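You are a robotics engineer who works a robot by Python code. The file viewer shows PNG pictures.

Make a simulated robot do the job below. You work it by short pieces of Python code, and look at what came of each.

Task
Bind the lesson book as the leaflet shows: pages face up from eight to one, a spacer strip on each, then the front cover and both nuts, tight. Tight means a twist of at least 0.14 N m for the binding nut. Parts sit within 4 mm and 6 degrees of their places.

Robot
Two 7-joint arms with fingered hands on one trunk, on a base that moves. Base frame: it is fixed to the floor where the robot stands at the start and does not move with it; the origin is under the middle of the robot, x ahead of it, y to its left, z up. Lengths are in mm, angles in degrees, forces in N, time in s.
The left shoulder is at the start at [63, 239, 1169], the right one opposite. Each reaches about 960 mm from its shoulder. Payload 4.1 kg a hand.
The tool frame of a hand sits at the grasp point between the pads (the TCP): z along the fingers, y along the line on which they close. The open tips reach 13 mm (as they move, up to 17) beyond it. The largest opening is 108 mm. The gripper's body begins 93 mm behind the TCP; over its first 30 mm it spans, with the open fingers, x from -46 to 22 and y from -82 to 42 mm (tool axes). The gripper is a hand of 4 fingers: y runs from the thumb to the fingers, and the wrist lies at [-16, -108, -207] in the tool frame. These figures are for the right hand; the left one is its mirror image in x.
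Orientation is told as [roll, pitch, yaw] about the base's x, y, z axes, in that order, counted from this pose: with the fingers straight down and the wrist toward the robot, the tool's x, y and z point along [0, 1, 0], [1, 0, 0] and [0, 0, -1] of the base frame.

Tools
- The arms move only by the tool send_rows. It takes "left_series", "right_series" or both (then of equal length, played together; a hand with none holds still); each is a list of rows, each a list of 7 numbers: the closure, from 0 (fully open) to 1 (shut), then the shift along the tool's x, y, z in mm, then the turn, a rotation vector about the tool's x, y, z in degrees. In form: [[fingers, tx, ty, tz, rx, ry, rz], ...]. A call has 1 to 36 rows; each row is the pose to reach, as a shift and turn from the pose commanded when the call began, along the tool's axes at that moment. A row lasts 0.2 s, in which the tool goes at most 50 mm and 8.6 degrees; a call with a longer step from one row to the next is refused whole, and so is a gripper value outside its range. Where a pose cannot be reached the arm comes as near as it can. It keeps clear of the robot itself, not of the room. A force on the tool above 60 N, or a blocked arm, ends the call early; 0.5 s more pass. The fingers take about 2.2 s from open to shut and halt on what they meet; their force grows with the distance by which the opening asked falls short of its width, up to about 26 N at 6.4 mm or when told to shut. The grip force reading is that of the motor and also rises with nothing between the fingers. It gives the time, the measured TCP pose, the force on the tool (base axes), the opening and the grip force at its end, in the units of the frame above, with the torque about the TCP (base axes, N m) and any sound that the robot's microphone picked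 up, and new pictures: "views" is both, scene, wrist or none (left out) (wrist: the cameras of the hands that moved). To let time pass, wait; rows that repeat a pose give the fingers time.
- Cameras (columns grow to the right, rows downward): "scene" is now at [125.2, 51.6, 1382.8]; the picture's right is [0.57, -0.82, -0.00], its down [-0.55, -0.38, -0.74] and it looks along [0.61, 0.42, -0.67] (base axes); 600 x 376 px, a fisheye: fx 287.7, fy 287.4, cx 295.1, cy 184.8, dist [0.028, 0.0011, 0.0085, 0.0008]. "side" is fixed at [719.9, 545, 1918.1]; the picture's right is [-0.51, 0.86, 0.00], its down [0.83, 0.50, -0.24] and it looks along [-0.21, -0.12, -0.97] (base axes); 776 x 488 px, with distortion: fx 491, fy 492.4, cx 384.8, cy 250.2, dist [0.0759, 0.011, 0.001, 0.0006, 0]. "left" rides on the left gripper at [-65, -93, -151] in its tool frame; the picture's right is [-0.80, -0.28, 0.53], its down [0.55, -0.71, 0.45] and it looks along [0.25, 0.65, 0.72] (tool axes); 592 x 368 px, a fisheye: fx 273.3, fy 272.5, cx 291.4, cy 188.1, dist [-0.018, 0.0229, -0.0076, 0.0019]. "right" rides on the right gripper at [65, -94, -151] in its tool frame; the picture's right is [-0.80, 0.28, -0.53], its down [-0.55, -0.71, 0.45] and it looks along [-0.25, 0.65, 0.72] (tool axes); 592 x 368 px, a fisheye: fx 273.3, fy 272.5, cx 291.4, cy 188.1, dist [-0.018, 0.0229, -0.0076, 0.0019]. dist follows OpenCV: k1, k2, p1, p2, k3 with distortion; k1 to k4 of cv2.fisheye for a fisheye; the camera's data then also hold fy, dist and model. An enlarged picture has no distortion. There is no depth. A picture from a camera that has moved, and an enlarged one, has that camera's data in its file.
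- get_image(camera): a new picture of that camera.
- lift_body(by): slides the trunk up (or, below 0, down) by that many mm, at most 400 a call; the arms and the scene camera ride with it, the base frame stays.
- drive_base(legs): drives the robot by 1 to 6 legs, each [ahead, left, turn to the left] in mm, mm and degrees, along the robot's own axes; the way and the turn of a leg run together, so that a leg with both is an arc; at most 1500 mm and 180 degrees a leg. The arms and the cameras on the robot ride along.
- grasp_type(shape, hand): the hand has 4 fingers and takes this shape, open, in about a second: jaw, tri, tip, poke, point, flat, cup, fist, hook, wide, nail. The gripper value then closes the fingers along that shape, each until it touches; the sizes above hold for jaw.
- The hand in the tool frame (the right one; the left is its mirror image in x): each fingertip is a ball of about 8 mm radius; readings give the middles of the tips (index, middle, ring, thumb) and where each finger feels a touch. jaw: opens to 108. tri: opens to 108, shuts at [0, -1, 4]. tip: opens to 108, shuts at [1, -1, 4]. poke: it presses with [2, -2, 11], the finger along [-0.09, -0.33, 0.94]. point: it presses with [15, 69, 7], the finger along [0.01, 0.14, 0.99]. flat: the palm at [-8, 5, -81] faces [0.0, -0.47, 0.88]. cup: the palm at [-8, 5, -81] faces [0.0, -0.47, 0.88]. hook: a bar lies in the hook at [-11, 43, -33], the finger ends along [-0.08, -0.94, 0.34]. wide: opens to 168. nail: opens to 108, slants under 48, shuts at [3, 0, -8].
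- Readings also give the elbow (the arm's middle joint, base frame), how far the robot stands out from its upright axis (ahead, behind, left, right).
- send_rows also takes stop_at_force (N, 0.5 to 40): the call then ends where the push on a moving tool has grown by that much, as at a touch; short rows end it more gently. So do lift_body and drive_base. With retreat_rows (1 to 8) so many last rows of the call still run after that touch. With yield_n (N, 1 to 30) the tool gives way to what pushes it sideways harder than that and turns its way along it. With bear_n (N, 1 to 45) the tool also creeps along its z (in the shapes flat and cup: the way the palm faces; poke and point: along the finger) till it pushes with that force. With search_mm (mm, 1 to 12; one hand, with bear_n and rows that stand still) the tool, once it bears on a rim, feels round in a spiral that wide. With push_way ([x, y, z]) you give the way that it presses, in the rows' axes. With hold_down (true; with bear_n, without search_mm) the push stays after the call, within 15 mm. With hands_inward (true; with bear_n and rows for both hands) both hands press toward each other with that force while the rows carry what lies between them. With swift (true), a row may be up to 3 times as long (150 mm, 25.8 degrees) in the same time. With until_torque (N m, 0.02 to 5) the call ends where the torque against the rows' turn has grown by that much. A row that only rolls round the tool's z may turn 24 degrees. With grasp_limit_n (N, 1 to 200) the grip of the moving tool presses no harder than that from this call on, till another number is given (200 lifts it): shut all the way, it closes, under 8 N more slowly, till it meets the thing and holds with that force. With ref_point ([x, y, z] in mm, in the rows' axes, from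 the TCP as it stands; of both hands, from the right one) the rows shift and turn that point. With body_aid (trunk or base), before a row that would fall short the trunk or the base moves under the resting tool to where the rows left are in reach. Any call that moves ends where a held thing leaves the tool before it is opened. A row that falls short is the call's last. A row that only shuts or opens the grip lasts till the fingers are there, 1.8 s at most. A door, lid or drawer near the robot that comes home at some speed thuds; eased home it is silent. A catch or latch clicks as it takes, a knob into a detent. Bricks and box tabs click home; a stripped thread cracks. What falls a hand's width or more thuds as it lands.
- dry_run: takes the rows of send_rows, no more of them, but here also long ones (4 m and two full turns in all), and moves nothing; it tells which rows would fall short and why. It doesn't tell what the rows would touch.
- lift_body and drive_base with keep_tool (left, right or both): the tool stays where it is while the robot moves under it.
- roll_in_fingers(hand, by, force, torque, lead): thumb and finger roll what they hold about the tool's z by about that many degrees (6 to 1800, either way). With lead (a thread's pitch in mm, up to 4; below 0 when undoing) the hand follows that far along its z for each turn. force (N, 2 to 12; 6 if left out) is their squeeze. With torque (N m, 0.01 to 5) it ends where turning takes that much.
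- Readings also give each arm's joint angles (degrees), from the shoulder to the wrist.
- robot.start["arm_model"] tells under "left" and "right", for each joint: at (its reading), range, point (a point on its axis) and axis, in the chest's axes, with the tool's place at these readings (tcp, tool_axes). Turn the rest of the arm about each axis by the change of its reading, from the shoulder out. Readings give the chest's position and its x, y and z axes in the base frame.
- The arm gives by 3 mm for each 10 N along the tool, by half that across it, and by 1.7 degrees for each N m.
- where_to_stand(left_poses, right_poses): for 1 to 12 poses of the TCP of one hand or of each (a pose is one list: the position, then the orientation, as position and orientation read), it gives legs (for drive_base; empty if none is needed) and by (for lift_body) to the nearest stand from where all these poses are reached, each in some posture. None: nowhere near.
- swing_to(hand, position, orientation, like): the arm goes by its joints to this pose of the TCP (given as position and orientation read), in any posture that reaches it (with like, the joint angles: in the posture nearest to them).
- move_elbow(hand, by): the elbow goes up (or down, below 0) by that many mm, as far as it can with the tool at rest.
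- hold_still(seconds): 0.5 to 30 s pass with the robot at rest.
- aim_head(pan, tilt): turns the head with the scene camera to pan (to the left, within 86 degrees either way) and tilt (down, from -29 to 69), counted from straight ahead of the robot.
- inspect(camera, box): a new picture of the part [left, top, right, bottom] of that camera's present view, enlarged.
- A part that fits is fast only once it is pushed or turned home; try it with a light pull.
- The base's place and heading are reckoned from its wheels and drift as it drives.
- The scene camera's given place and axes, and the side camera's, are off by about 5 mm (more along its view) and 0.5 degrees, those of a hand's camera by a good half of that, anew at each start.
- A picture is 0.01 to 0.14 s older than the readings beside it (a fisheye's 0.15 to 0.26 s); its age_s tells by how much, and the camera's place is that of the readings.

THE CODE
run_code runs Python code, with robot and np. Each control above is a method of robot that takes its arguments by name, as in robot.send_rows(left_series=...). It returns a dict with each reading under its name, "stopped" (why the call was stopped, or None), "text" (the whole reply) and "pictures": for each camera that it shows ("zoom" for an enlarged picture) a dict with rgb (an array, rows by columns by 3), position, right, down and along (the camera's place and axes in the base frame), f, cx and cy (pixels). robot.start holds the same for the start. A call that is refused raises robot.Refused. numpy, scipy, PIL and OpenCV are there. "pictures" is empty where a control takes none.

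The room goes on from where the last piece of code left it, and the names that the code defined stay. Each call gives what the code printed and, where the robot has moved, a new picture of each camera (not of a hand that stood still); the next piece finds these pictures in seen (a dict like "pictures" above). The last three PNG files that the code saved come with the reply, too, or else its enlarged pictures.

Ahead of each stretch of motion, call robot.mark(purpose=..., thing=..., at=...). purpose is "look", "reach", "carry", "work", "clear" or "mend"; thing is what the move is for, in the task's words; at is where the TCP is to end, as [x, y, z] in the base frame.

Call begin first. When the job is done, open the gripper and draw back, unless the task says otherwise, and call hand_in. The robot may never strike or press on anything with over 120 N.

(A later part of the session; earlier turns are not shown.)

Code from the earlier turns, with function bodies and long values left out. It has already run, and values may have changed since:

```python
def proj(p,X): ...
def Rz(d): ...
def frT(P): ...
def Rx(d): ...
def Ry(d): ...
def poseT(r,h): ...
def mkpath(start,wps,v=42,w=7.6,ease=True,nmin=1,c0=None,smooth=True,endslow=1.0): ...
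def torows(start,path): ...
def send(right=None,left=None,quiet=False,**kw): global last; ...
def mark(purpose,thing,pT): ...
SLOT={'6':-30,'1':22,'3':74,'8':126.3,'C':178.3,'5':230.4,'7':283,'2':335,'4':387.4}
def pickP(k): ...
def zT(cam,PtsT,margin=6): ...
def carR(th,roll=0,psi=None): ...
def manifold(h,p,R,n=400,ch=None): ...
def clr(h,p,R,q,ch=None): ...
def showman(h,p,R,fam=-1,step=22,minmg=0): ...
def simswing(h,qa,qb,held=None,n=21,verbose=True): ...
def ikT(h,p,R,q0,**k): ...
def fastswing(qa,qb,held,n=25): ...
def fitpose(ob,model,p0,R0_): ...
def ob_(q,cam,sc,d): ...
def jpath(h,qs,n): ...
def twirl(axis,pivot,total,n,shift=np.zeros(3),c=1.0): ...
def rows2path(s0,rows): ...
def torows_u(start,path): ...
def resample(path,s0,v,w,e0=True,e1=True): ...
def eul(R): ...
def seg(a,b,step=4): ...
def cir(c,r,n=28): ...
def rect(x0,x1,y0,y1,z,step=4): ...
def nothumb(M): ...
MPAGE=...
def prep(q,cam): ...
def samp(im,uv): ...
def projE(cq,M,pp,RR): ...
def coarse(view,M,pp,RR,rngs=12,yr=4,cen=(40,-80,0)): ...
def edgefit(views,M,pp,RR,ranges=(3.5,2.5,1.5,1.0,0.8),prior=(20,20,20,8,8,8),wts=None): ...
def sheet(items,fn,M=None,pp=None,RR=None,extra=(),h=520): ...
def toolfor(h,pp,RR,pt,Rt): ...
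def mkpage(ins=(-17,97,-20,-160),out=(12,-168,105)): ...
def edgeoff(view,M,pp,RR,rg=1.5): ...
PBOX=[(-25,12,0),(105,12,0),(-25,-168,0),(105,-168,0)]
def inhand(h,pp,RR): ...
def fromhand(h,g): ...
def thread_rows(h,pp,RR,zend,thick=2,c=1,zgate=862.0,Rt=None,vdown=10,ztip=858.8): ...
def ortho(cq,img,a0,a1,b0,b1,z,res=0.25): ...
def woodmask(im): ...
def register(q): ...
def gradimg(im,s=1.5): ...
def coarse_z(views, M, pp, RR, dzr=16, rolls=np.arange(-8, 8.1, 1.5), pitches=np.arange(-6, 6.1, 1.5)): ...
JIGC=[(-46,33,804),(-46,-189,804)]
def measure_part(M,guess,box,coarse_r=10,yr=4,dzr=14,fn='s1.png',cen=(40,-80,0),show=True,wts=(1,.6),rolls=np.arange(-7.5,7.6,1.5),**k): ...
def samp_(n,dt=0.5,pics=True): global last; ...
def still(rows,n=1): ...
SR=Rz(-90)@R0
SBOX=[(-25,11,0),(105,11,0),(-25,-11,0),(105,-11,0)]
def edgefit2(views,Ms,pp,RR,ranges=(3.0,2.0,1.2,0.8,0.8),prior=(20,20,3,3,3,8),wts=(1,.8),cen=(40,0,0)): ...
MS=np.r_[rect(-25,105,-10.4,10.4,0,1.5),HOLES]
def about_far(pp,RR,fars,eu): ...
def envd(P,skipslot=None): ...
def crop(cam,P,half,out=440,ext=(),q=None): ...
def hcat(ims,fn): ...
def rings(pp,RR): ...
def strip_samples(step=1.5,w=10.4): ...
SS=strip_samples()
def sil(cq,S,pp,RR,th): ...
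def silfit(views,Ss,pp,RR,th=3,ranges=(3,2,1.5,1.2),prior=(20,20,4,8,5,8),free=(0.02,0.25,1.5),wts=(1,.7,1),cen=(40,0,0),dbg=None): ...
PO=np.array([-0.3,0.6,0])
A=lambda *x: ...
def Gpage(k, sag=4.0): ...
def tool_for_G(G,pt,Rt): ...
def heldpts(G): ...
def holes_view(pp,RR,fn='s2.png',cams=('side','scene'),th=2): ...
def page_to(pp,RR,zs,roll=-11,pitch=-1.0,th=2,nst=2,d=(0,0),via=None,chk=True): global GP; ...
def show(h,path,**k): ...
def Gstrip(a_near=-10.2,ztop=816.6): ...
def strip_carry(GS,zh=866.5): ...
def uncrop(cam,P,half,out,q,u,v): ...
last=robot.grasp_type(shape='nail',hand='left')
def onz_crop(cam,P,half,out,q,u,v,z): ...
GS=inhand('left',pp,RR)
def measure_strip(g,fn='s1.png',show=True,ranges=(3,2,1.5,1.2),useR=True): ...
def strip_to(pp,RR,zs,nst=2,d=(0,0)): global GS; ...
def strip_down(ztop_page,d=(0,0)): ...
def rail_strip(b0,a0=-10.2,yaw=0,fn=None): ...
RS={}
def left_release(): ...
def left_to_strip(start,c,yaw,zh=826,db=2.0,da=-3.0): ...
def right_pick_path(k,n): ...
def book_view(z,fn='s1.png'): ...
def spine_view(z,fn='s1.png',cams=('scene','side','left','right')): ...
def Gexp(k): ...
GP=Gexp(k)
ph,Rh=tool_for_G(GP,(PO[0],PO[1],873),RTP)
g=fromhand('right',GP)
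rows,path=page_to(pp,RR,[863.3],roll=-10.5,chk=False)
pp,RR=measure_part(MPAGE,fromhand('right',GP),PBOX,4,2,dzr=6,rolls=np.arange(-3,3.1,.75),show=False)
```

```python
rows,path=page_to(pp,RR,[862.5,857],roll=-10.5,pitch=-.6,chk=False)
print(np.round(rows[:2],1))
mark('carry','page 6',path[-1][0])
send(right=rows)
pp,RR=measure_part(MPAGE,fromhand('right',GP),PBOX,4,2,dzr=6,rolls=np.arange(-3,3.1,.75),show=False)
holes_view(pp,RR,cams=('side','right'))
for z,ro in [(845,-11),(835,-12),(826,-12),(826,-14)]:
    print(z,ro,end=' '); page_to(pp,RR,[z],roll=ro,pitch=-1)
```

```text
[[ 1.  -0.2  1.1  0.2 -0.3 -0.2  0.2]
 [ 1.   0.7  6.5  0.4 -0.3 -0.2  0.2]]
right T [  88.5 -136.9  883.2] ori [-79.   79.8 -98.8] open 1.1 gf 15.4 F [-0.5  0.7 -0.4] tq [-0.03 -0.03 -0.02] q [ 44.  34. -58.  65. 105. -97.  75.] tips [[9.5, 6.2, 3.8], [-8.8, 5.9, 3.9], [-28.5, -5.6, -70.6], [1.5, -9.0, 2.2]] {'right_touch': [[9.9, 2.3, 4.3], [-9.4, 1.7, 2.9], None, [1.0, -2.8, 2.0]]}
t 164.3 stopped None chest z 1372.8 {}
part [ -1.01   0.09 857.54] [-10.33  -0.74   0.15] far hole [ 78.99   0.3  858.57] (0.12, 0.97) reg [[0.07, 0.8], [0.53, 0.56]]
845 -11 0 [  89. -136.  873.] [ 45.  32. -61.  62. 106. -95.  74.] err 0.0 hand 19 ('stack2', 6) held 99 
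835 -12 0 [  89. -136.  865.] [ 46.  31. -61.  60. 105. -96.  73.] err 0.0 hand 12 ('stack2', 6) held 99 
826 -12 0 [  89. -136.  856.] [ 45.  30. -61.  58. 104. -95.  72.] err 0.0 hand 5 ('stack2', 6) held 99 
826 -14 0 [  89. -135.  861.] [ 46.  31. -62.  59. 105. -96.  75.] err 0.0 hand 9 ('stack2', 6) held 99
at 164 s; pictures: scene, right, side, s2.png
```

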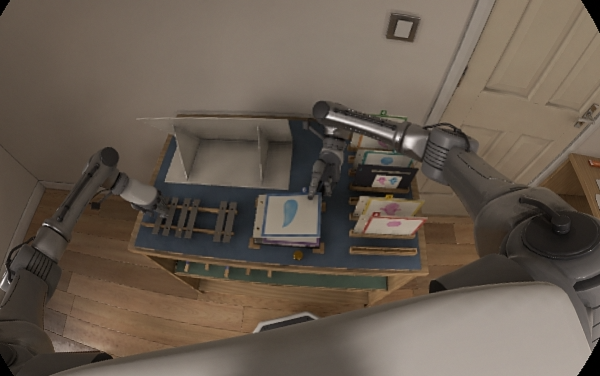

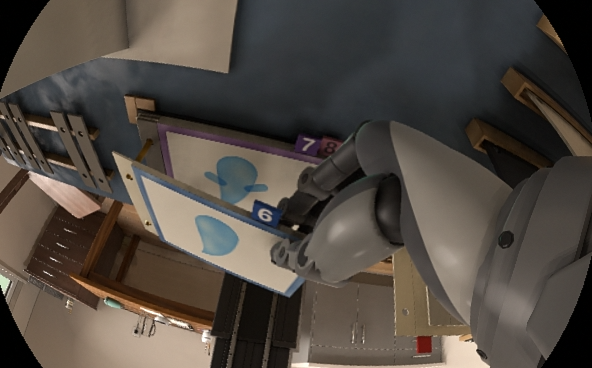

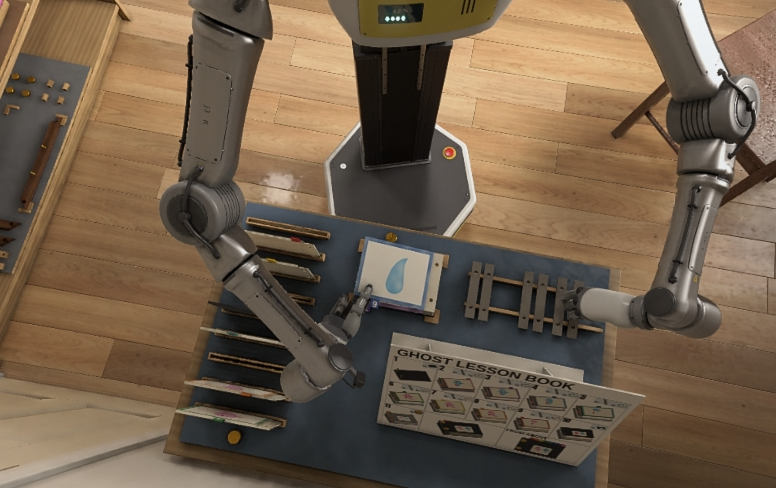

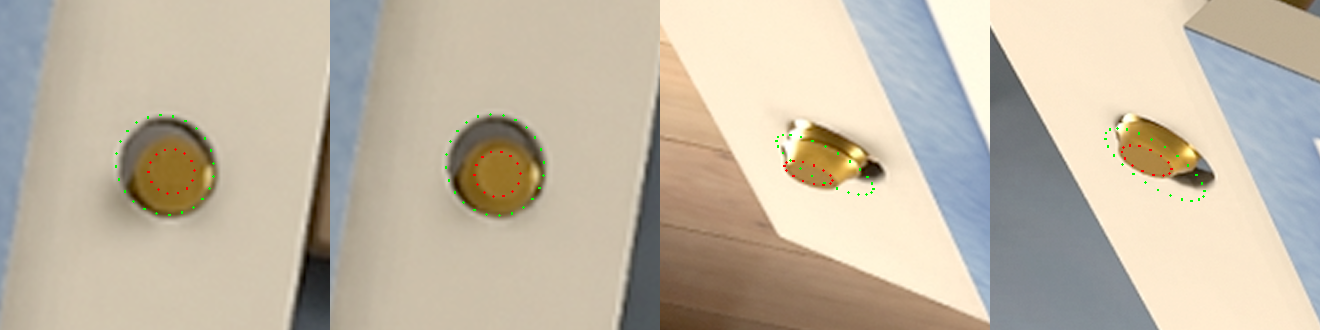

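```python
rows,path=page_to(pp,RR,[851,843,835,830,828.5],roll=[-10.8,-11.8,-13,-13.8,-14],pitch=-1,nst=0,chk=False)
mark('carry','page 6',path[-1][0])
send(right=rows,stop_at_force=4)
def hand_strip(c,yaw,fn='s1.png'):
    Rr=Rz(yaw); p0=c-40*Rr[:,0]
    ql=zT('left',np.array([(-25,25,0),(-25,-35,0),(55,25,0),(55,-35,0),(40,0,20)])@Rr.T+p0,10); v=prep(ql,'left')
    Sn=SS[SS[:,0]<22]; Mn=MS[MS[:,0]<20]
    p1,R1=coarse(v,Mn,p0,Rr,5,2,(0,0,0))
    p1,R1,qual,offs,data=silfit([v],[Sn],p1,R1,ranges=(2,1.5,1.2),prior=(20,20,.01,.01,.01,.3),free=(0.01,),wts=(1,),cen=(0,0,0))
    c1=p1+40*Rr[:,0]; p,R=poseT(last,'left'); print('hand cam: centre',c1.round(2),'yaw',eul(R1)[2].round(2),qual,'in tool',(R.T@(c1-p)).round(2))
    tips=np.array(last['left_fingertips'])[[0,3]]; T=tips@R.T+p
    hcat([crop('left',c-[18,0,0],42,600,[(MS[:,:3]@R1.T+p1,(0,255,0)),(T,(255,0,0))],ql),crop('scene',c,45,600,[],zT('scene',[c+[-45,-45,0],c+[45,45,20],c+[-45,45,0],c+[45,-45,20]],6))],fn)
    return c1
c1=hand_strip(*RS[6])
```

```text
right T [  90.2 -134.8  863.3] ori [-74.5  76.2 -94.8] open 0.5 gf 15.0 F [ 0.5  0.  -0.1] tq [-0.03 -0.03 -0.01] q [ 45.  31. -60.  62. 103. -97.  76.] tips [[9.5, 6.2, 3.8], [-8.8, 5.9, 3.9], [-28.5, -5.6, -70.6], [0.8, -8.5, 3.1]] {'right_touch': [[10.6, 2.1, 4.3], [-9.0, 1.8, 3.7], None, [0.6, -2.6, 1.7]]}
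t 165.8 stopped None chest z 1372.9 {}
hand cam: centre [ 28.37 317.7  816.6 ] yaw -1.7 [(104, 0.1)] in tool [ 7.16  4.78 10.13]
at 166 s; pictures: scene, right, side, s1.png
```

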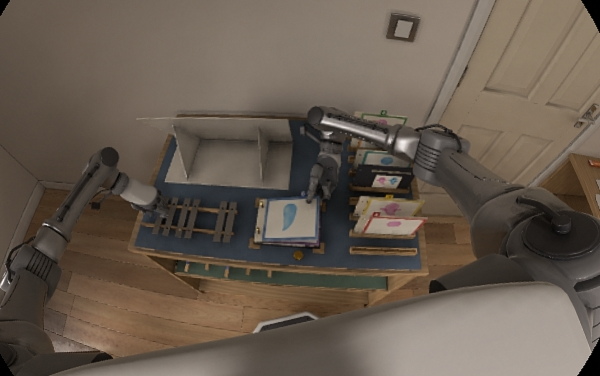

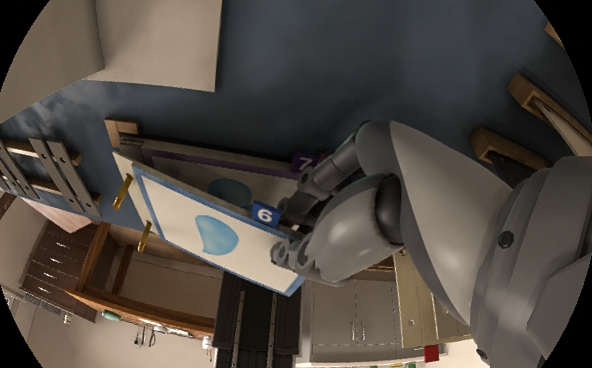

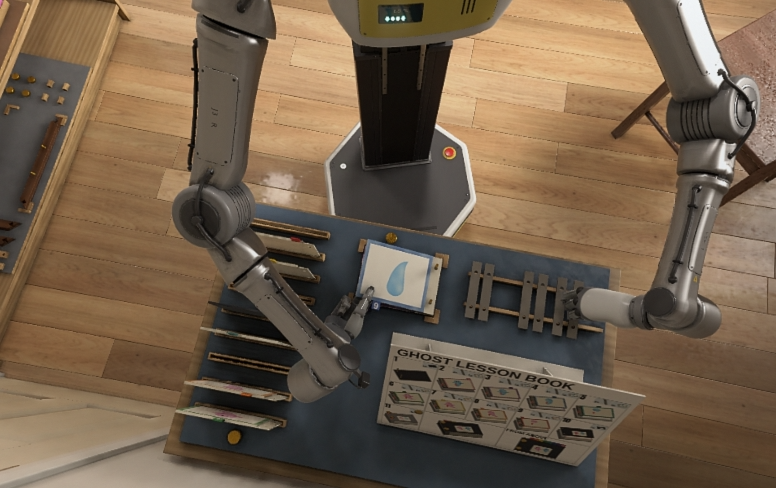

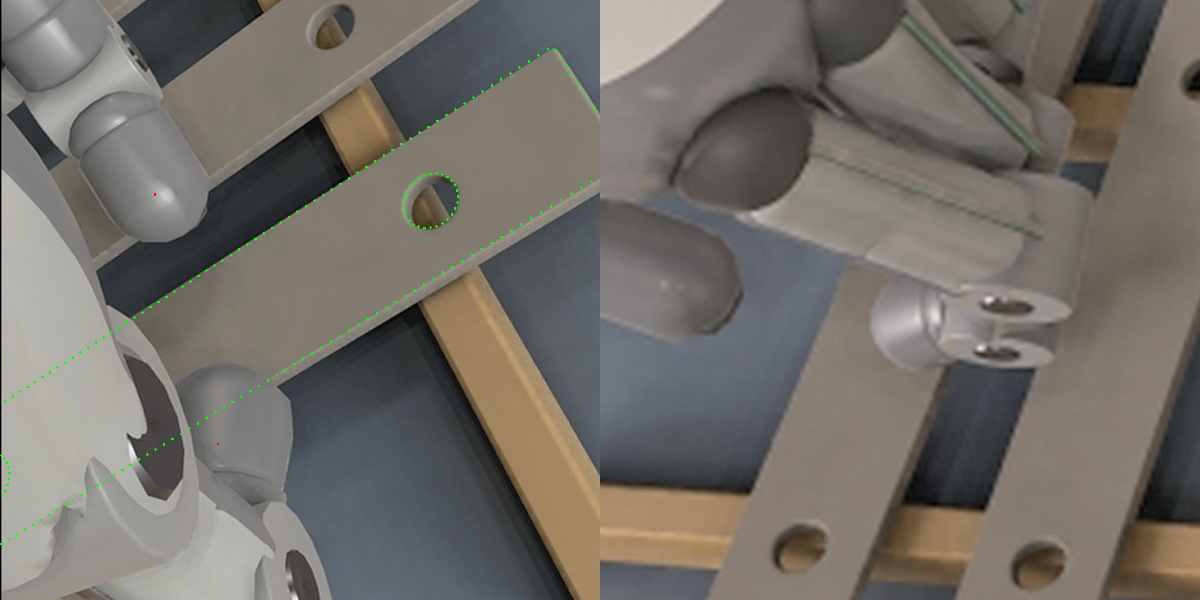

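```python
def right_release():
    sR=poseT(last,'right'); p,R=sR
    return sR,[(p,R,.87),(p+[3,0,0],R,.85),(p+[14,0,0],R,.85),(p+[30,0,1],R,.85),(p+[46,0,3],R,.85),(p+[54,0,8],R,.85)]
nstack=3
sR,relR=right_release(); show('right',relR)
sL=poseT(last,'left'); p,R=sL; Rn=Rz(-2.0)@SR; tgt=A(25,320.4,814.0)
pathL=[(A(*(p[:2]+f*(tgt-p)[:2]),z),Rn,.8) for f,z in ((.6,825),(1,821.5),(1,817.5),(1,814.8),(1,814),(1,814))]
mark('clear','page 6',relR[-1][0])
send(right=torows(sR,relR),left=torows(sL,pathL))
pp,RR=measure_part(MPAGE,(A(0,0.6,803.2+5*nstack),np.eye(3)),PBOX,4,2,dzr=4,rolls=np.arange(-3,3.1,.75),fn='s2.png')
c1=hand_strip(*RS[6])
```

```text
0 [ 90 -135 863] [ 46 31 -62 60 104 -96 75] hand 8 ('stack2', 6) held 99 
1 [ 93 -135 863] [ 47 31 -63 59 106 -95 74] hand 10 ('stack2', 6) held 99 
2 [ 104 -135 863] [ 49 30 -65 54 107 -96 72] hand 16 ('leaf', 19) held 99 
3 [ 120 -135 864] [ 51 27 -66 47 107 -97 68] hand 23 ('leaf', 19) held 99 
4 [ 136 -135 866] [ 54  23 -66  37 107 -100  63] hand 27 ('table', 9) held 99 
5 [ 144 -135 871] [ 55  21 -66  32 107 -101  60] hand 32 ('table', 9) held 99 

left T [ 26.6 320.7 811.7] ori [ -0.2   0.2 -92.4] open 22.0 gf 0.0 F [0.6 0.7 1.5] tq [-0.05  0.03 -0.03] q [ 34.  40. -41.  69.  91. -80. -95.] tips [[-2.1, 19.2, -7.9], [8.3, -3.6, -50.9], [27.1, -7.6, -59.9], [0.2, -20.4, -9.2]] {'left_touch': [[-0.8, 30.3, -6.3], None, None, None]}
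right T [ 142.  -135.4  872. ] ori [-74.6  76.1 -94.8] open 17.8 gf 0.1 F [-0.8 -1.2  0.1] tq [-0.01 -0.03  0.01] q [  52.   24.  -59.   39.  101. -102.   64.] tips [[9.9, 16.1, 3.7], [-8.8, 15.4, 4.1], [-26.8, -7.5, -60.4], [0.0, -16.9, 3.0]] {}
t 168.2 stopped None chest z 1372.8 {}
part [  0.33  -0.06 818.25] [ 0.13 -0.16  1.26] far hole [ 80.31   1.69 818.47] (0.11, 0.89) reg [[-0.01, 0.12], [0.41, -0.15]]
hand cam: centre [ 27.93 319.25 816.6 ] yaw -2.45 [(105, 0.09)] in tool [ 1.38  1.41 -4.91]
at 168 s; pictures: scene, right, left, side, s2.png, s1.png
```

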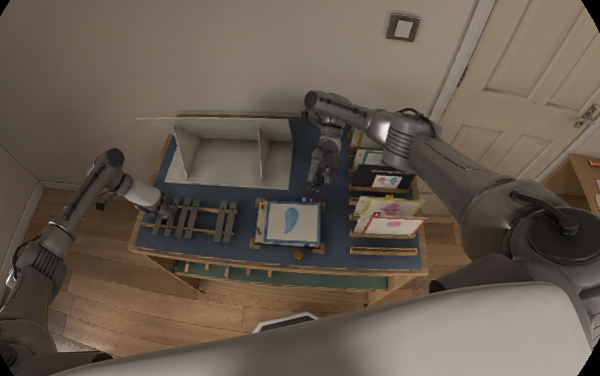

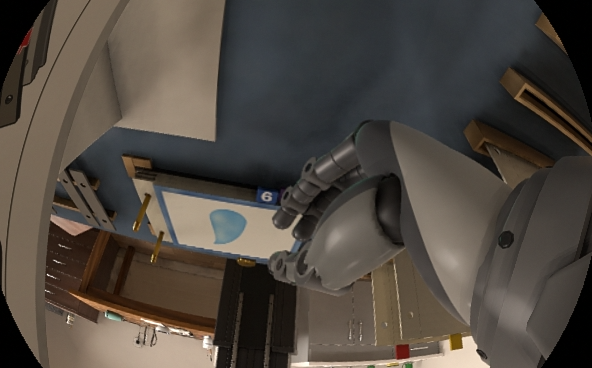

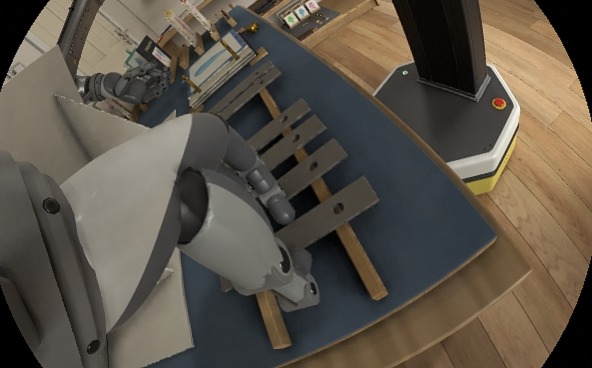

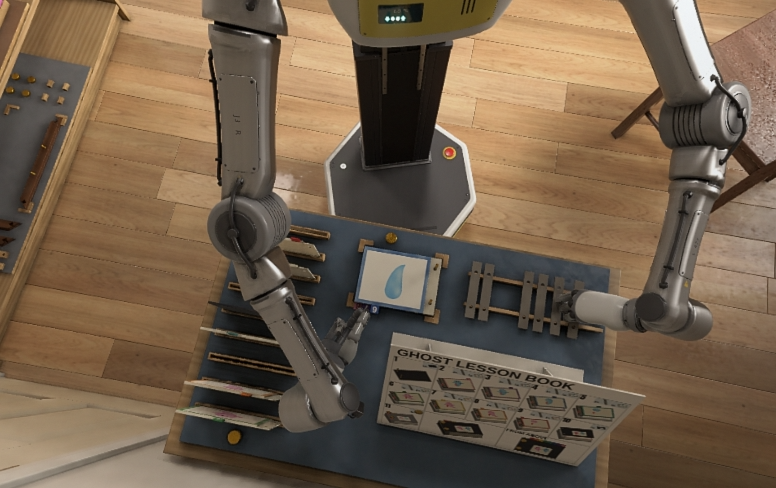

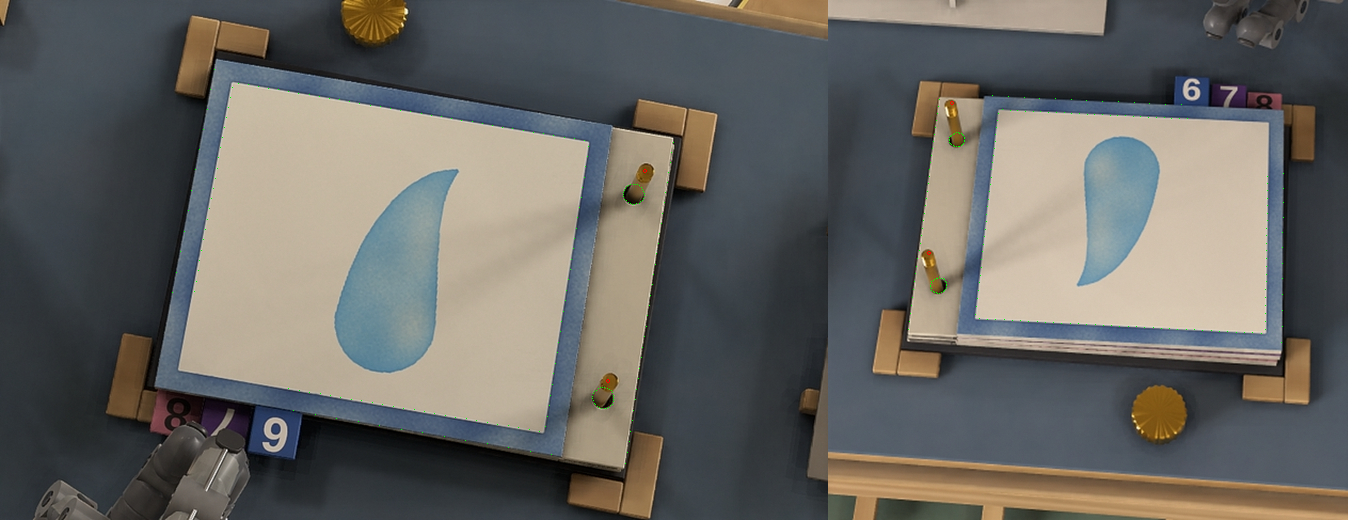

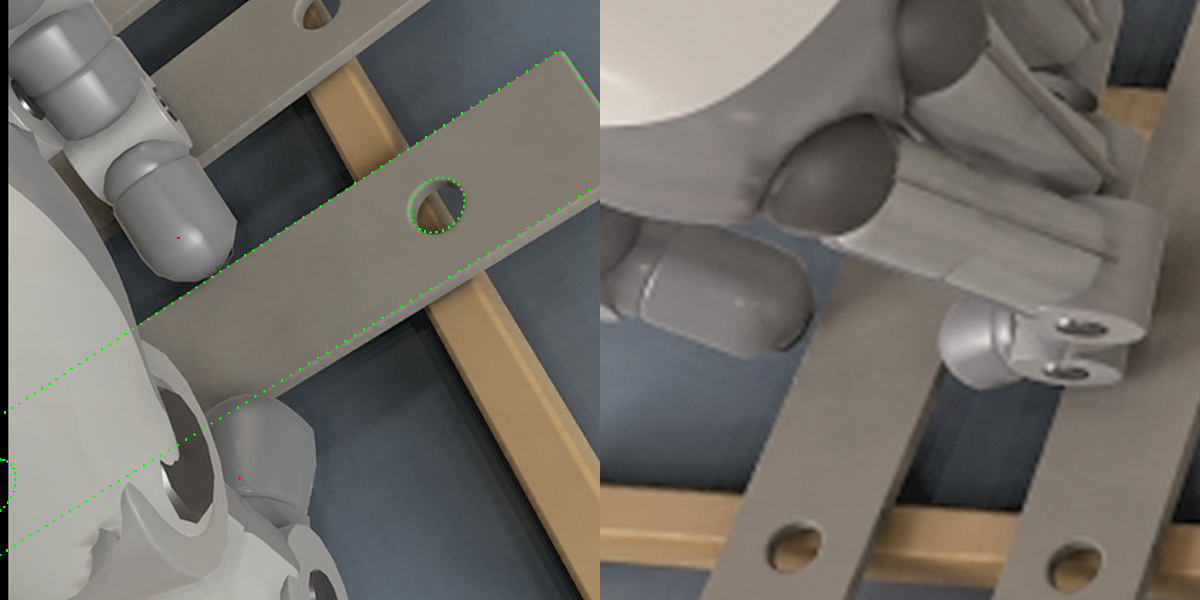

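```python
mark('reach','spacer strip',poseT(last,'left')[0]+[0,0,2.6])
send(left=[[.8,0,0,-2.6,0,0,0],[1,0,0,-2.6,0,0,0],[1,0,0,-2.6,0,0,0]],grasp_limit_n=5)
c1=hand_strip(*RS[6])
```

```text
left T [ 26.7 319.5 814.1] ori [ -0.2   0.3 -92.4] open 14.3 gf 4.3 F [-0.2  0.1  1.3] tq [-0.02 -0.02  0.03] q [ 34.  40. -41.  70.  91. -80. -95.] tips [[-2.1, 14.6, -7.6], [8.8, -3.7, -57.0], [27.3, -7.1, -66.1], [-1.1, -15.8, -9.4]] {'left_touch': [[-0.7, 10.1, -3.0], None, None, [2.4, -9.7, -1.5]]}
t 169.7 stopped None chest z 1372.9 {}
hand cam: centre [ 28.6 319.9 816.6] yaw -2.6 [(103, 0.07)] in tool [ 1.88 -0.47 -2.5 ]
at 170 s; pictures: scene, left, side, s1.png
```

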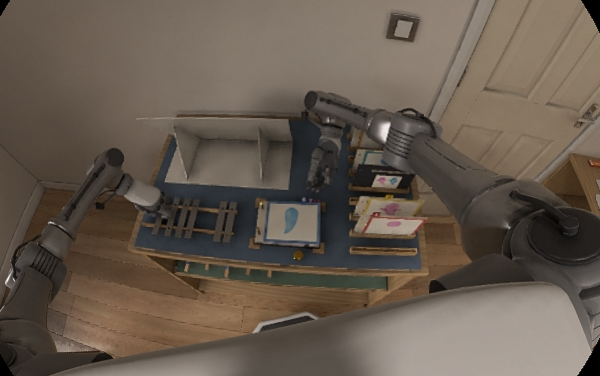

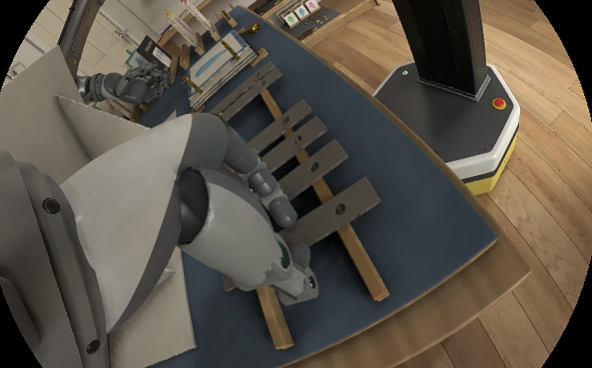

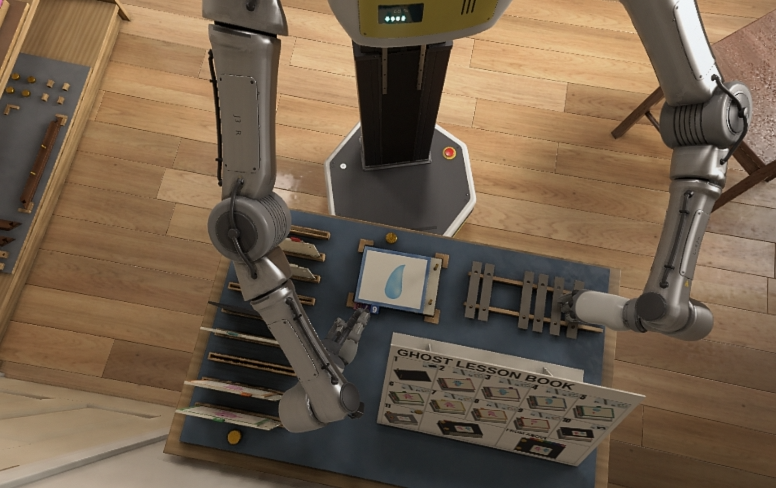

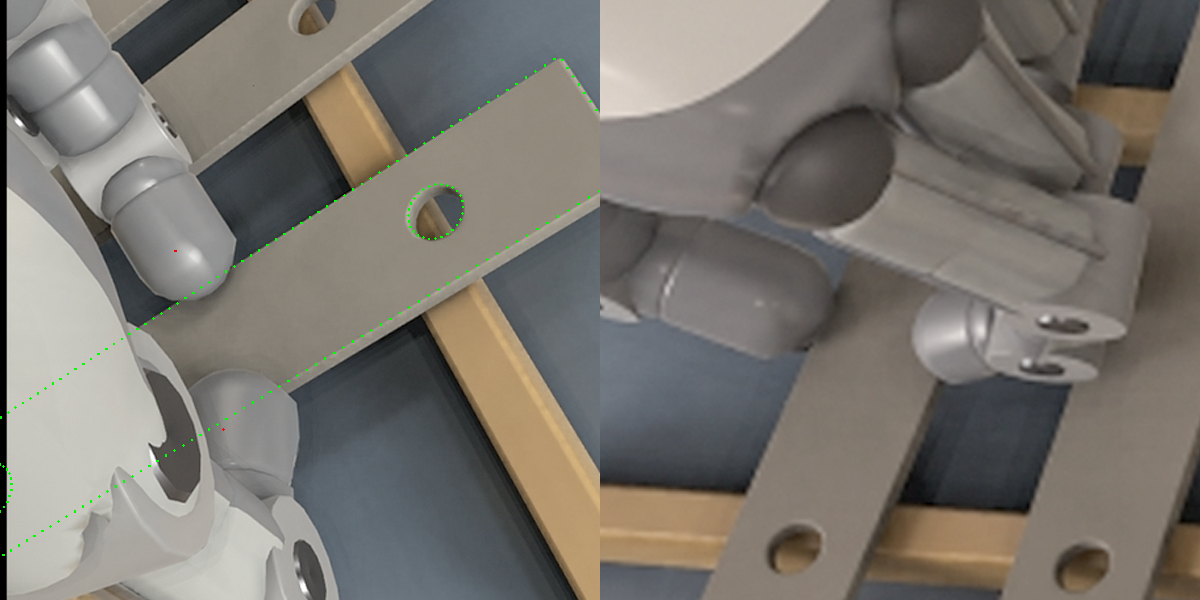

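```python
def right_return(k,v=42):
    sR=poseT(last,'right'); P=pickP(k); p,R=sR; a=SLOT[k]
    if a>150: wps=[(A(146,-156,max(945,p[2]+55)),carR(87,8),.8),(A(125+.25*a,-275,1030),carR(50,2),.76),(P+[-5,10,92],carR(8),.76),(P+[0,0,48],carR(0),.76)]
    else: wps=[(A(140,-150,max(930,p[2]+45)),carR(88,8),.8),(A(115,-250,1000),carR(72,4),.76),(A(a+.5*(110-a),-380,1005),carR(38,0),.76),(P+[5,-4,66],carR(8),.76),(P+[0,0,48],carR(0),.76)]
    return sR,mkpath(sR,wps,c0=.85,v=v,w=7.5)
def strip_carry(c1,yaw,zh=866.5):
    global GS
    sL=poseT(last,'left'); p,R=sL; Rr=Rz(yaw)
    GS=inhand('left',c1-40*Rr[:,0]+[0.6,0,-0.5],Rr)
    ph,Rh=tool_for_G(GS,(PO[0],PO[1],zh),np.eye(3))
    lift=[(p+[0,0,z],R,1) for z in (3,8,16)]
    wps=[(A(p[0]+3,p[1]-min(55,.3*p[1]),864),R,1),(ph+[0,min(40,.3*p[1]),11],Rh,1),(ph,Rh,1)]
    return sL,lift+mkpath(lift[-1][:2],wps,c0=1,v=34,endslow=.6)
k='5'; sR,ret=right_return(k); sL,pathL=strip_carry(c1,-2.6)
print(len(pathL),len(ret)); show('right',ret); show('left',pathL)
print(robot.dry_run(right_series=torows(sR,ret))['text'][:60])
```

```text
15 16
0 [ 143 -139 892] [ 52  28 -60  46 104 -101  67] hand 41 ('pg5', 16) held 99 
1 [ 144 -147 924] [ 52  34 -61  58 108 -100  70] hand 36 ('pg5', 15) held 99 
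2 [ 148 -165 959] [ 52 42 -61 69 111 -96 71] hand 31 ('pg5', 11) held 99 
3 [ 155 -189 986] [ 52 50 -61 80 110 -92 72] hand 36 ('pg5', 11) held 99 
4 [ 162 -211 1004] [ 52 56 -61 88 108 -87 72] hand 52 ('pgC', 6) held 99 
5 [ 169 -232 1018] [ 52 62 -61 95 105 -82 73] hand 62 ('pg5', 6) held 99 
6 [ 176 -254 1027] [ 51 67 -61 101 101 -78 73] hand 73 ('pg5', 6) held 99 
7 [ 183 -276 1030] [ 49 72 -61 106 96 -72 72] hand 80 ('pg5', 6) held 99 
8 [ 190 -300 1030] [ 47 77 -61 111 90 -66 72] hand 80 ('pgC', 1) held 99 
9 [ 198 -325 1028] [ 43 81 -60 114 84 -60 72] hand 73 ('tab5', 4) held 99 
10 [ 206 -351 1025] [ 39 85 -60 117 77 -52 72] hand 63 ('tab5', 1) held 99 
11 [ 214 -374 1021] [ 34 88 -59 118 68 -45 75] hand 57 ('tab5', 1) held 99 
12 [ 220 -394 1016] [ 28 91 -58 119 55 -37 80] hand 52 ('tab5', 1) held 99 
13 [ 226 -408 1008] [ 20 91 -56 118 39 -31 90] hand 50 ('tab5', 1) held 99 
14 [ 229 -414 981] [ 12 87 -51 115 24 -28 96] hand 27 ('tab5', 0) held 99 
15 [ 230 -417 965] [ 8 84 -48 113 18 -27 98] hand 14 ('tab5', 0) held 99 

0 [ 27 320 817] [ 35 41 -42 69 92 -80 -95] hand 3 ('table', 1) held 99 
1 [ 27 320 822] [ 35 41 -42 70 93 -79 -94] hand 8 ('table', 1) held 99 
2 [ 27 320 830] [ 35 42 -43 72 93 -79 -93] hand 16 ('table', 1) held 99 
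3 [ 27 307 840] [ 35 43 -44 76 94 -78 -90] hand 26 ('table', 1) held 99 
4 [ 29 284 857] [ 35 45 -44 82 94 -77 -85] hand 43 ('table', 1) held 99 
5 [ 30 253 865] [ 35 44 -46 87 92 -76 -80] hand 51 ('table', 1) held 99 
6 [ 32 221 868] [ 35 44 -48 91 91 -74 -75] hand 54 ('table', 1) held 99 
7 [ 33 188 871] [ 35 42 -50 94 88 -72 -70] hand 57 ('table', 1) held 99 
8 [ 35 156 873] [ 36 41 -51 97 86 -70 -65] hand 59 ('table', 1) held 99 
9 [ 36 123 874] [ 36 39 -53 99 83 -68 -60] hand 60 ('table', 1) held 99 
10 [ 37 91 875] [ 37 37 -55 100 80 -67 -55] hand 61 ('table', 1) held 99 
11 [ 37 58 875] [ 37 34 -57 101 77 -66 -51] hand 44 ('posts', 3) held 99 
12 [ 37 25 873] [ 38 31 -60 102 74 -65 -47] hand 20 ('posts', 0) held 99 
13 [ 37  8 867] [ 38 30 -61 101 73 -64 -46] hand 13 ('posts', 0) held 99 
14 [ 37  0 865] [ 38 29 -62 101 72 -63 -45] hand 12 ('posts', 0) held 99 

every row is in reach
right fingertips at the last pose, as
at 170 s; pictures: scene, side
```

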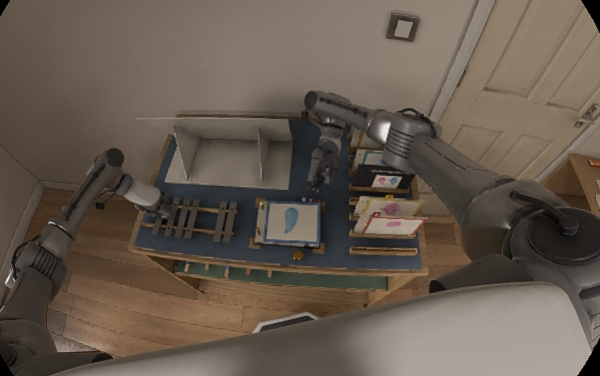

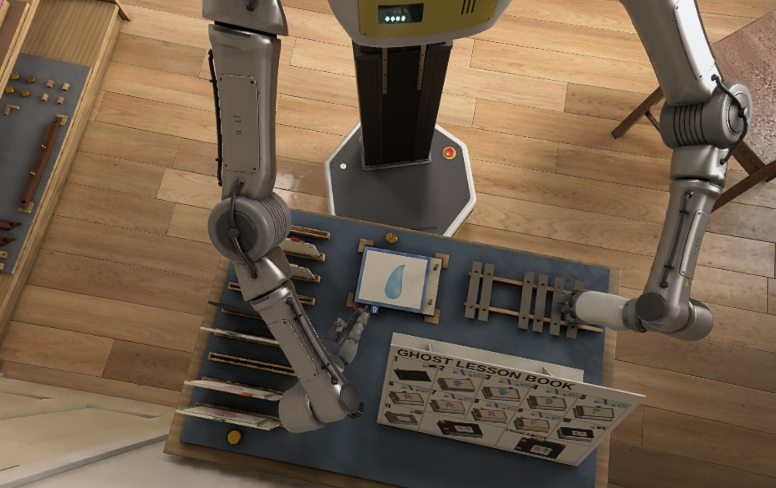

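```python
sL,pathL=strip_carry(c1,-2.6,zh=868)
mark('carry','spacer strip',pathL[-1][0])
send(left=still(torows(sL,pathL),2),right=torows(sR,ret))
pp,RR=measure_strip(fromhand('left',GS))
```

```text
left T [ 39.2  -0.9 866.5] ori [  0.2   0.1 -89.4] open 14.1 gf 5.2 F [-1.   0.6  1.4] tq [ 0.01  0.06 -0.03] q [ 32.  24. -53. 100.  67. -72. -48.] tips [[-1.5, 15.9, -6.9], [9.1, -3.4, -60.9], [26.3, -4.4, -70.1], [-0.8, -14.7, -8.7]] {'left_touch': [[1.7, 10.5, -1.2], None, None, [1.9, -10.6, -1.8]]}
right T [ 235.1 -416.5  965.5] ori [19.  -0.1  0.2] open 26.5 gf 0.2 F [-0.2 -0.3 -0.5] tq [ 0.02  0.   -0.02] q [  0.  77. -34. 113.  27. -33.  82.] tips [[11.2, 21.0, 3.6], [-8.3, 20.7, 4.2], [-26.8, -7.5, -60.4], [-0.9, -21.3, 2.5]] {}
t 174.3 stopped None chest z 1375.2 {}
Traceback (most recent call last):
  File "code147", line 4, in <module>
    pp,RR=measure_strip(fromhand('left',GS))
          ~~~~~~~~~~~~~^^^^^^^^^^^^^^^^^^^^^
  File "code132", line 9, in measure_strip
    qr=zT('right',pts,6); items.append((qr,'right')); Ss.append(SS[(SS[:,0]>76)|(SS[:,0]<10)])
  File "code25", line 7, in zT
    return zoom(cam,[int(round(x)) for x in box])
  File "code2", line 2, in zoom
    r=robot.inspect(camera=cam, box=box)
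Refused: -27 is not a number from 0 to 592
at 174 s; pictures: scene, right, left, side, 767_zoom.png, 769_zoom.png, 771_zoom.png
```

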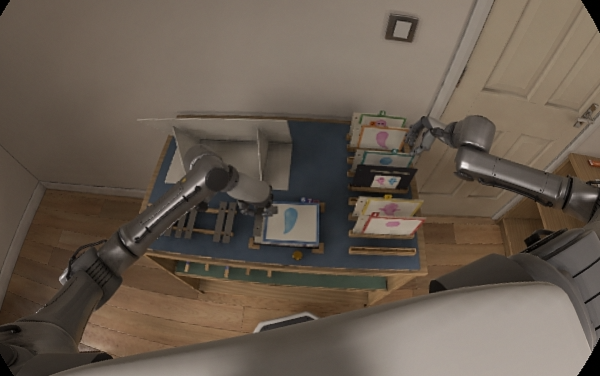

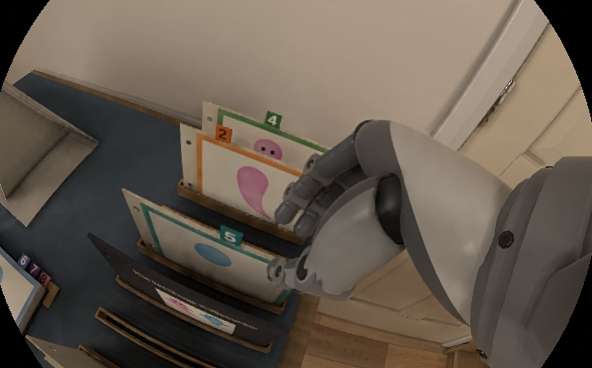

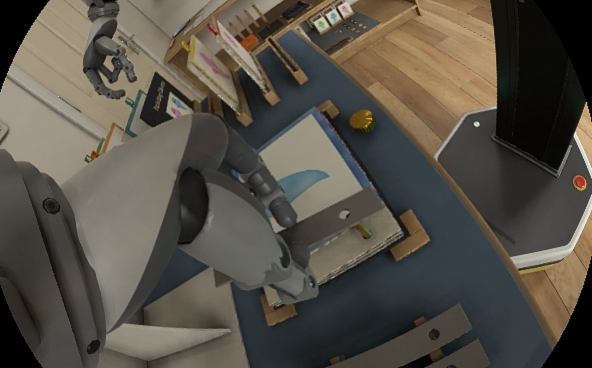

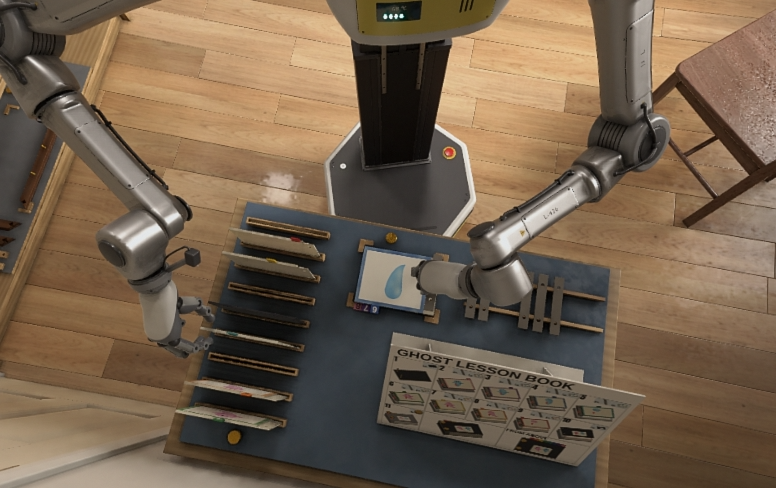

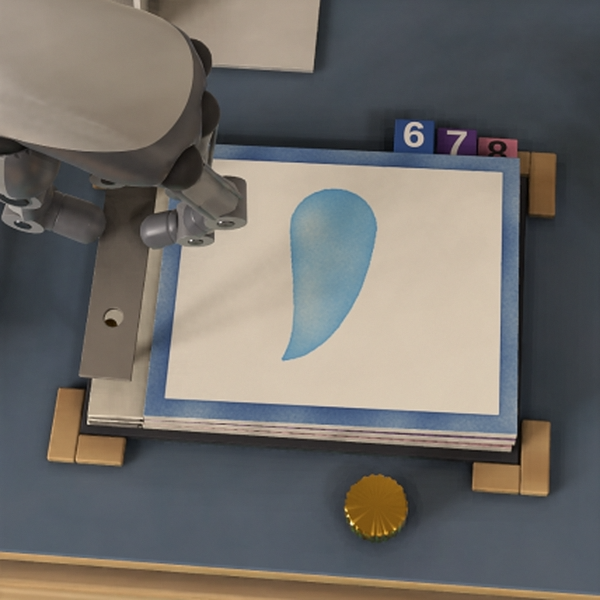

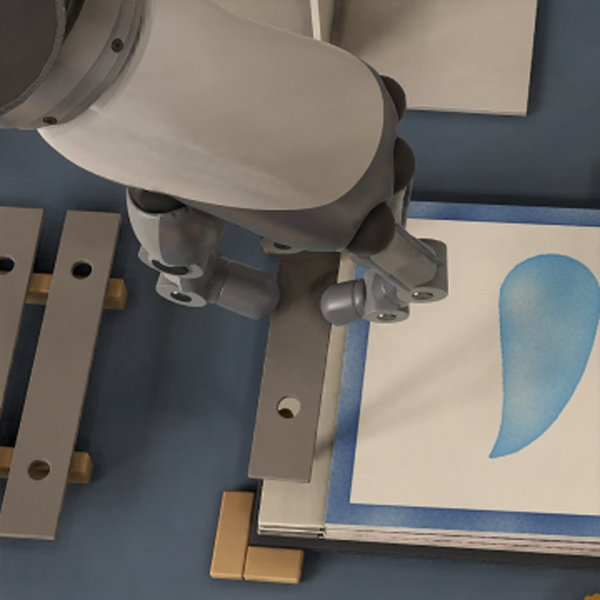

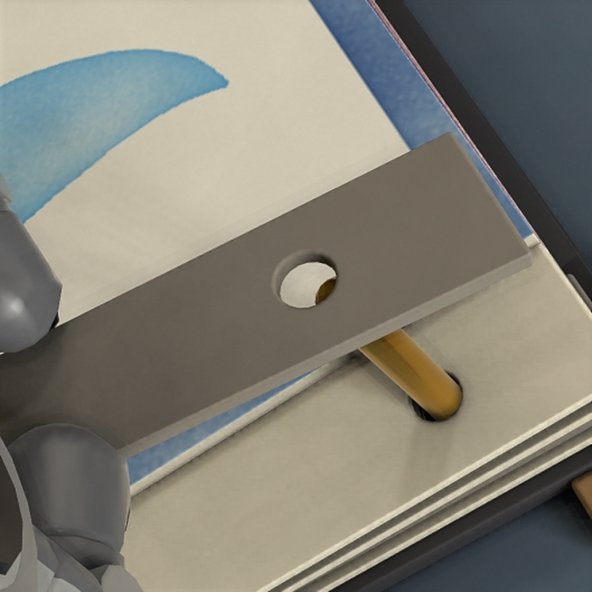

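```python
pp,RR=measure_strip(fromhand('left',GS),useR=False); pp,RR=measure_strip((pp,RR),useR=False)
```

```text
strip [  1.12  -0.9  862.84] [ 1.18 -9.27 -1.14] far hole [ 80.05  -2.47 875.74] [(90, 0.1), (92, 0.09), (81, 0.08)] offs [[-0.0, 0.1, 0.0], [-0.9, -0.8, 0.6]]
strip [  1.13  -0.95 862.99] [ 1.28 -9.44 -1.12] far hole [ 80.03  -2.49 876.11] [(95, 0.11), (92, 0.09), (80, 0.07)] offs [[-0.0, 0.1, 0.0], [-0.9, -0.6, 0.6]]
at 174 s; pictures: s1.png
```

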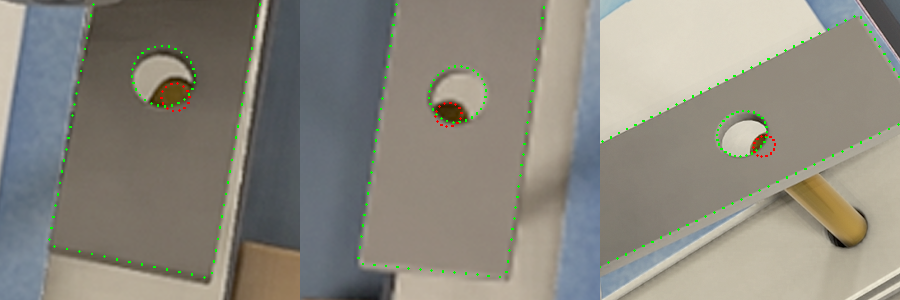

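```python
def strip_to(pp,RR,zs,nst=2,d=(0,0),pitches=None):
    global GS
    GS=inhand('left',pp,RR); s=poseT(last,'left'); path=[]
    for zz,pi in zip(zs,pitches or [0]*len(zs)):
        Rt=Ry(pi)@Rx(np.clip(eul(RR)[0],-2,2)); off=(Rt@[40,0,-1.5])[:2]-[40,0]
        path.append((*tool_for_G(GS,(*(PO[:2]-off+np.array(d)),zz),Rt),1))
    return still(torows(s,path),nst),path
rows,path=strip_to(pp,RR,[864,863.2],pitches=[-4,-0.5]); print(np.round(rows[:2],2)); show('left',path)
mark('carry','spacer strip',path[-1][0])
send(left=rows)
pp,RR=measure_strip(fromhand('left',GS),useR=False)
```

```text
[[ 1.   -1.27 -2.27  2.61  0.11 -5.44 -1.11]
 [ 1.   -1.36 -2.26  5.74  0.18 -8.94 -1.1 ]]
0 [ 38  1 864] [ 35 24 -53 96 72 -73 -47] hand 13 ('posts', 0) held 99 
1 [ 38  1 861] [ 37 23 -54 93 76 -74 -47] hand 13 ('posts', 0) held 99 

left T [ 36.8   2.5 862.2] ori [ -8.6   0.7 -88.7] open 14.1 gf 4.9 F [-0.2 -0.9 -0.7] tq [-0.01 -0.01  0.02] q [ 35.  22. -53.  93.  74. -76. -47.] tips [[-1.5, 15.9, -6.9], [9.1, -3.4, -60.9], [26.3, -4.4, -70.1], [-0.8, -14.7, -8.7]] {'left_touch': [[1.8, 10.8, -1.2], None, None, [4.1, -10.1, -0.9]]}
t 175.3 stopped None chest z 1375.2 {}
strip [ -0.07   1.58 861.86] [10.53 -5.17 -0.29] far hole [ 79.61   1.18 869.07] [(56, 0.19), (95, 0.17), (94, 0.05)] offs [[0.0, 0.0, 0.0], [-0.9, -2.1, -0.0]]
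at 175 s; pictures: scene, left, side, s1.png
```

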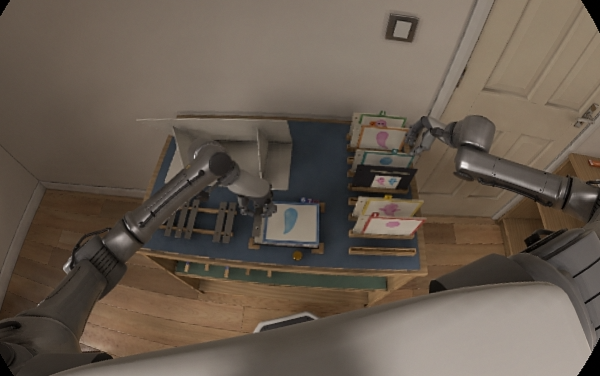

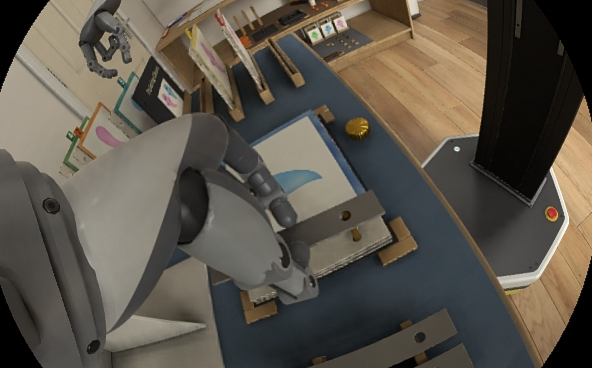

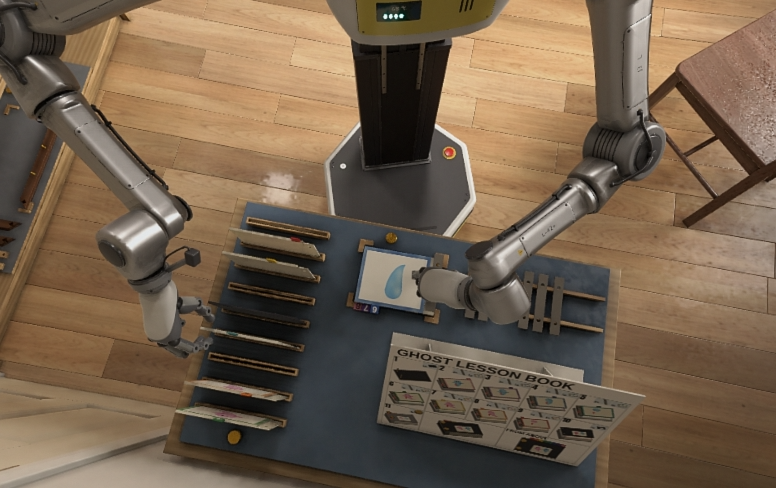

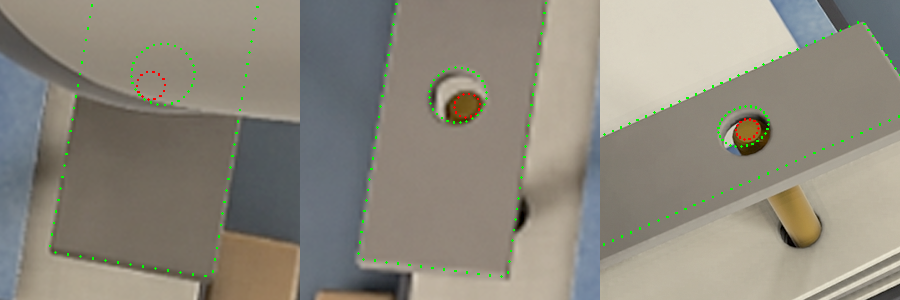

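```python
def measure_strip(g,fn='s1.png',show=True,ranges=(3,2,1.5,1.2),useR=False,prior=(20,20,4,.8,4,8)):
    pts=np.array(SBOX,float)@g[1].T+g[0]
    qd=zT('side',pts,9); qs,reg=register(zT('scene',np.r_[pts,JIGC],5))
    qs2=dict(zT('scene',pts,8)); qs2['position']=qs['position']
    ql=zT('left',np.array([(-25,11,0),(-25,-11,0),(30,11,0),(30,-11,0),(0,0,-20)])@g[1].T+g[0],12)
    items=[(qd,'side'),(qs2,'scene'),(ql,'left')]
    Ss=[SS[(SS[:,0]>74)|(SS[:,0]<-12)],SS[SS[:,0]<14],SS[SS[:,0]<22]]
    if useR:
        qr=zT('right',pts,6); items.append((qr,'right')); Ss.append(SS[(SS[:,0]>76)|(SS[:,0]<10)])
    views=[prep(*x) for x in items]; best=None
    for dz,dp in ((0,0),(-2,0),(2,0),(0,-4),(-2,-4),(0,3)):
        R1=Ry(dp)@g[1]; p1=g[0]+[0,0,dz]
        o=silfit(views,Ss,p1,R1,ranges=ranges,prior=prior,free=(0.02,0.25,1.2,2.5),wts=(1,.7,1,.7))
        sc=0
        for vi,(cq,m,t,n,s_,w) in enumerate(o[4]):
            if len(m): sc+=np.exp(-(((proj(cq,frT(m@o[1].T+o[0]+o[3][vi]))-t)*n).sum(1)/s_/.3)**2).sum()
        if best is None or sc>best[0]: best=(sc,o)
        print('   ',round(sc),o[0].round(1),eul(o[1]).round(1))
    pp,RR,qual,offs,data=best[1]
    print('strip',pp.round(2),eul(RR).round(2),'far hole',(pp+80*RR[:,0]).round(2),qual,'offs',offs[1:].round(1).tolist())
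    if show:
        E=lambda o:[(MS[:,:3]@RR.T+pp+o,(0,255,0)),(np.r_[cir((0,0,858.8),1.8,14),cir((80,0,858.8),1.8,14)][:,:3]+o+PO,(255,0,0))]
        w=300 if useR else 400
        ims=[crop('side',pp+90*RR[:,0],19,w,E(0),qd),crop('scene',pp-8*RR[:,0],21,w,E(offs[1]),qs2),crop('left',pp-[0,0,4],24,w,E(offs[2]),ql)]
        if useR: ims+=[crop('right',pp+x*RR[:,0]-[0,0,4],28,300,E(offs[3]),qr) for x in (-2,84)]
        hcat(ims,fn)
    return pp,RR
pp,RR=measure_strip(fromhand('left',GS))
```

```text
161 [ -0.    1.8 861.9] [ 1.8 -5.3 -0.3]
    159 [ -0.    1.8 861.8] [ 1.8 -5.3 -0.3]
    160 [ -0.    1.8 861.9] [ 1.9 -5.4 -0.3]
    162 [  0.    1.8 861.9] [ 1.9 -5.5 -0.3]
    161 [  0.    1.8 861.9] [ 1.9 -5.5 -0.3]
    161 [ -0.    1.8 861.8] [ 1.8 -5.3 -0.3]
strip [  0.01   1.75 861.93] [ 1.86 -5.5  -0.28] far hole [ 79.64   1.36 869.6 ] [(60, 0.15), (95, 0.11), (78, 0.1)] offs [[-0.0, 0.0, -0.0], [-0.8, -0.8, 0.4]]
at 175 s; pictures: s1.png
```

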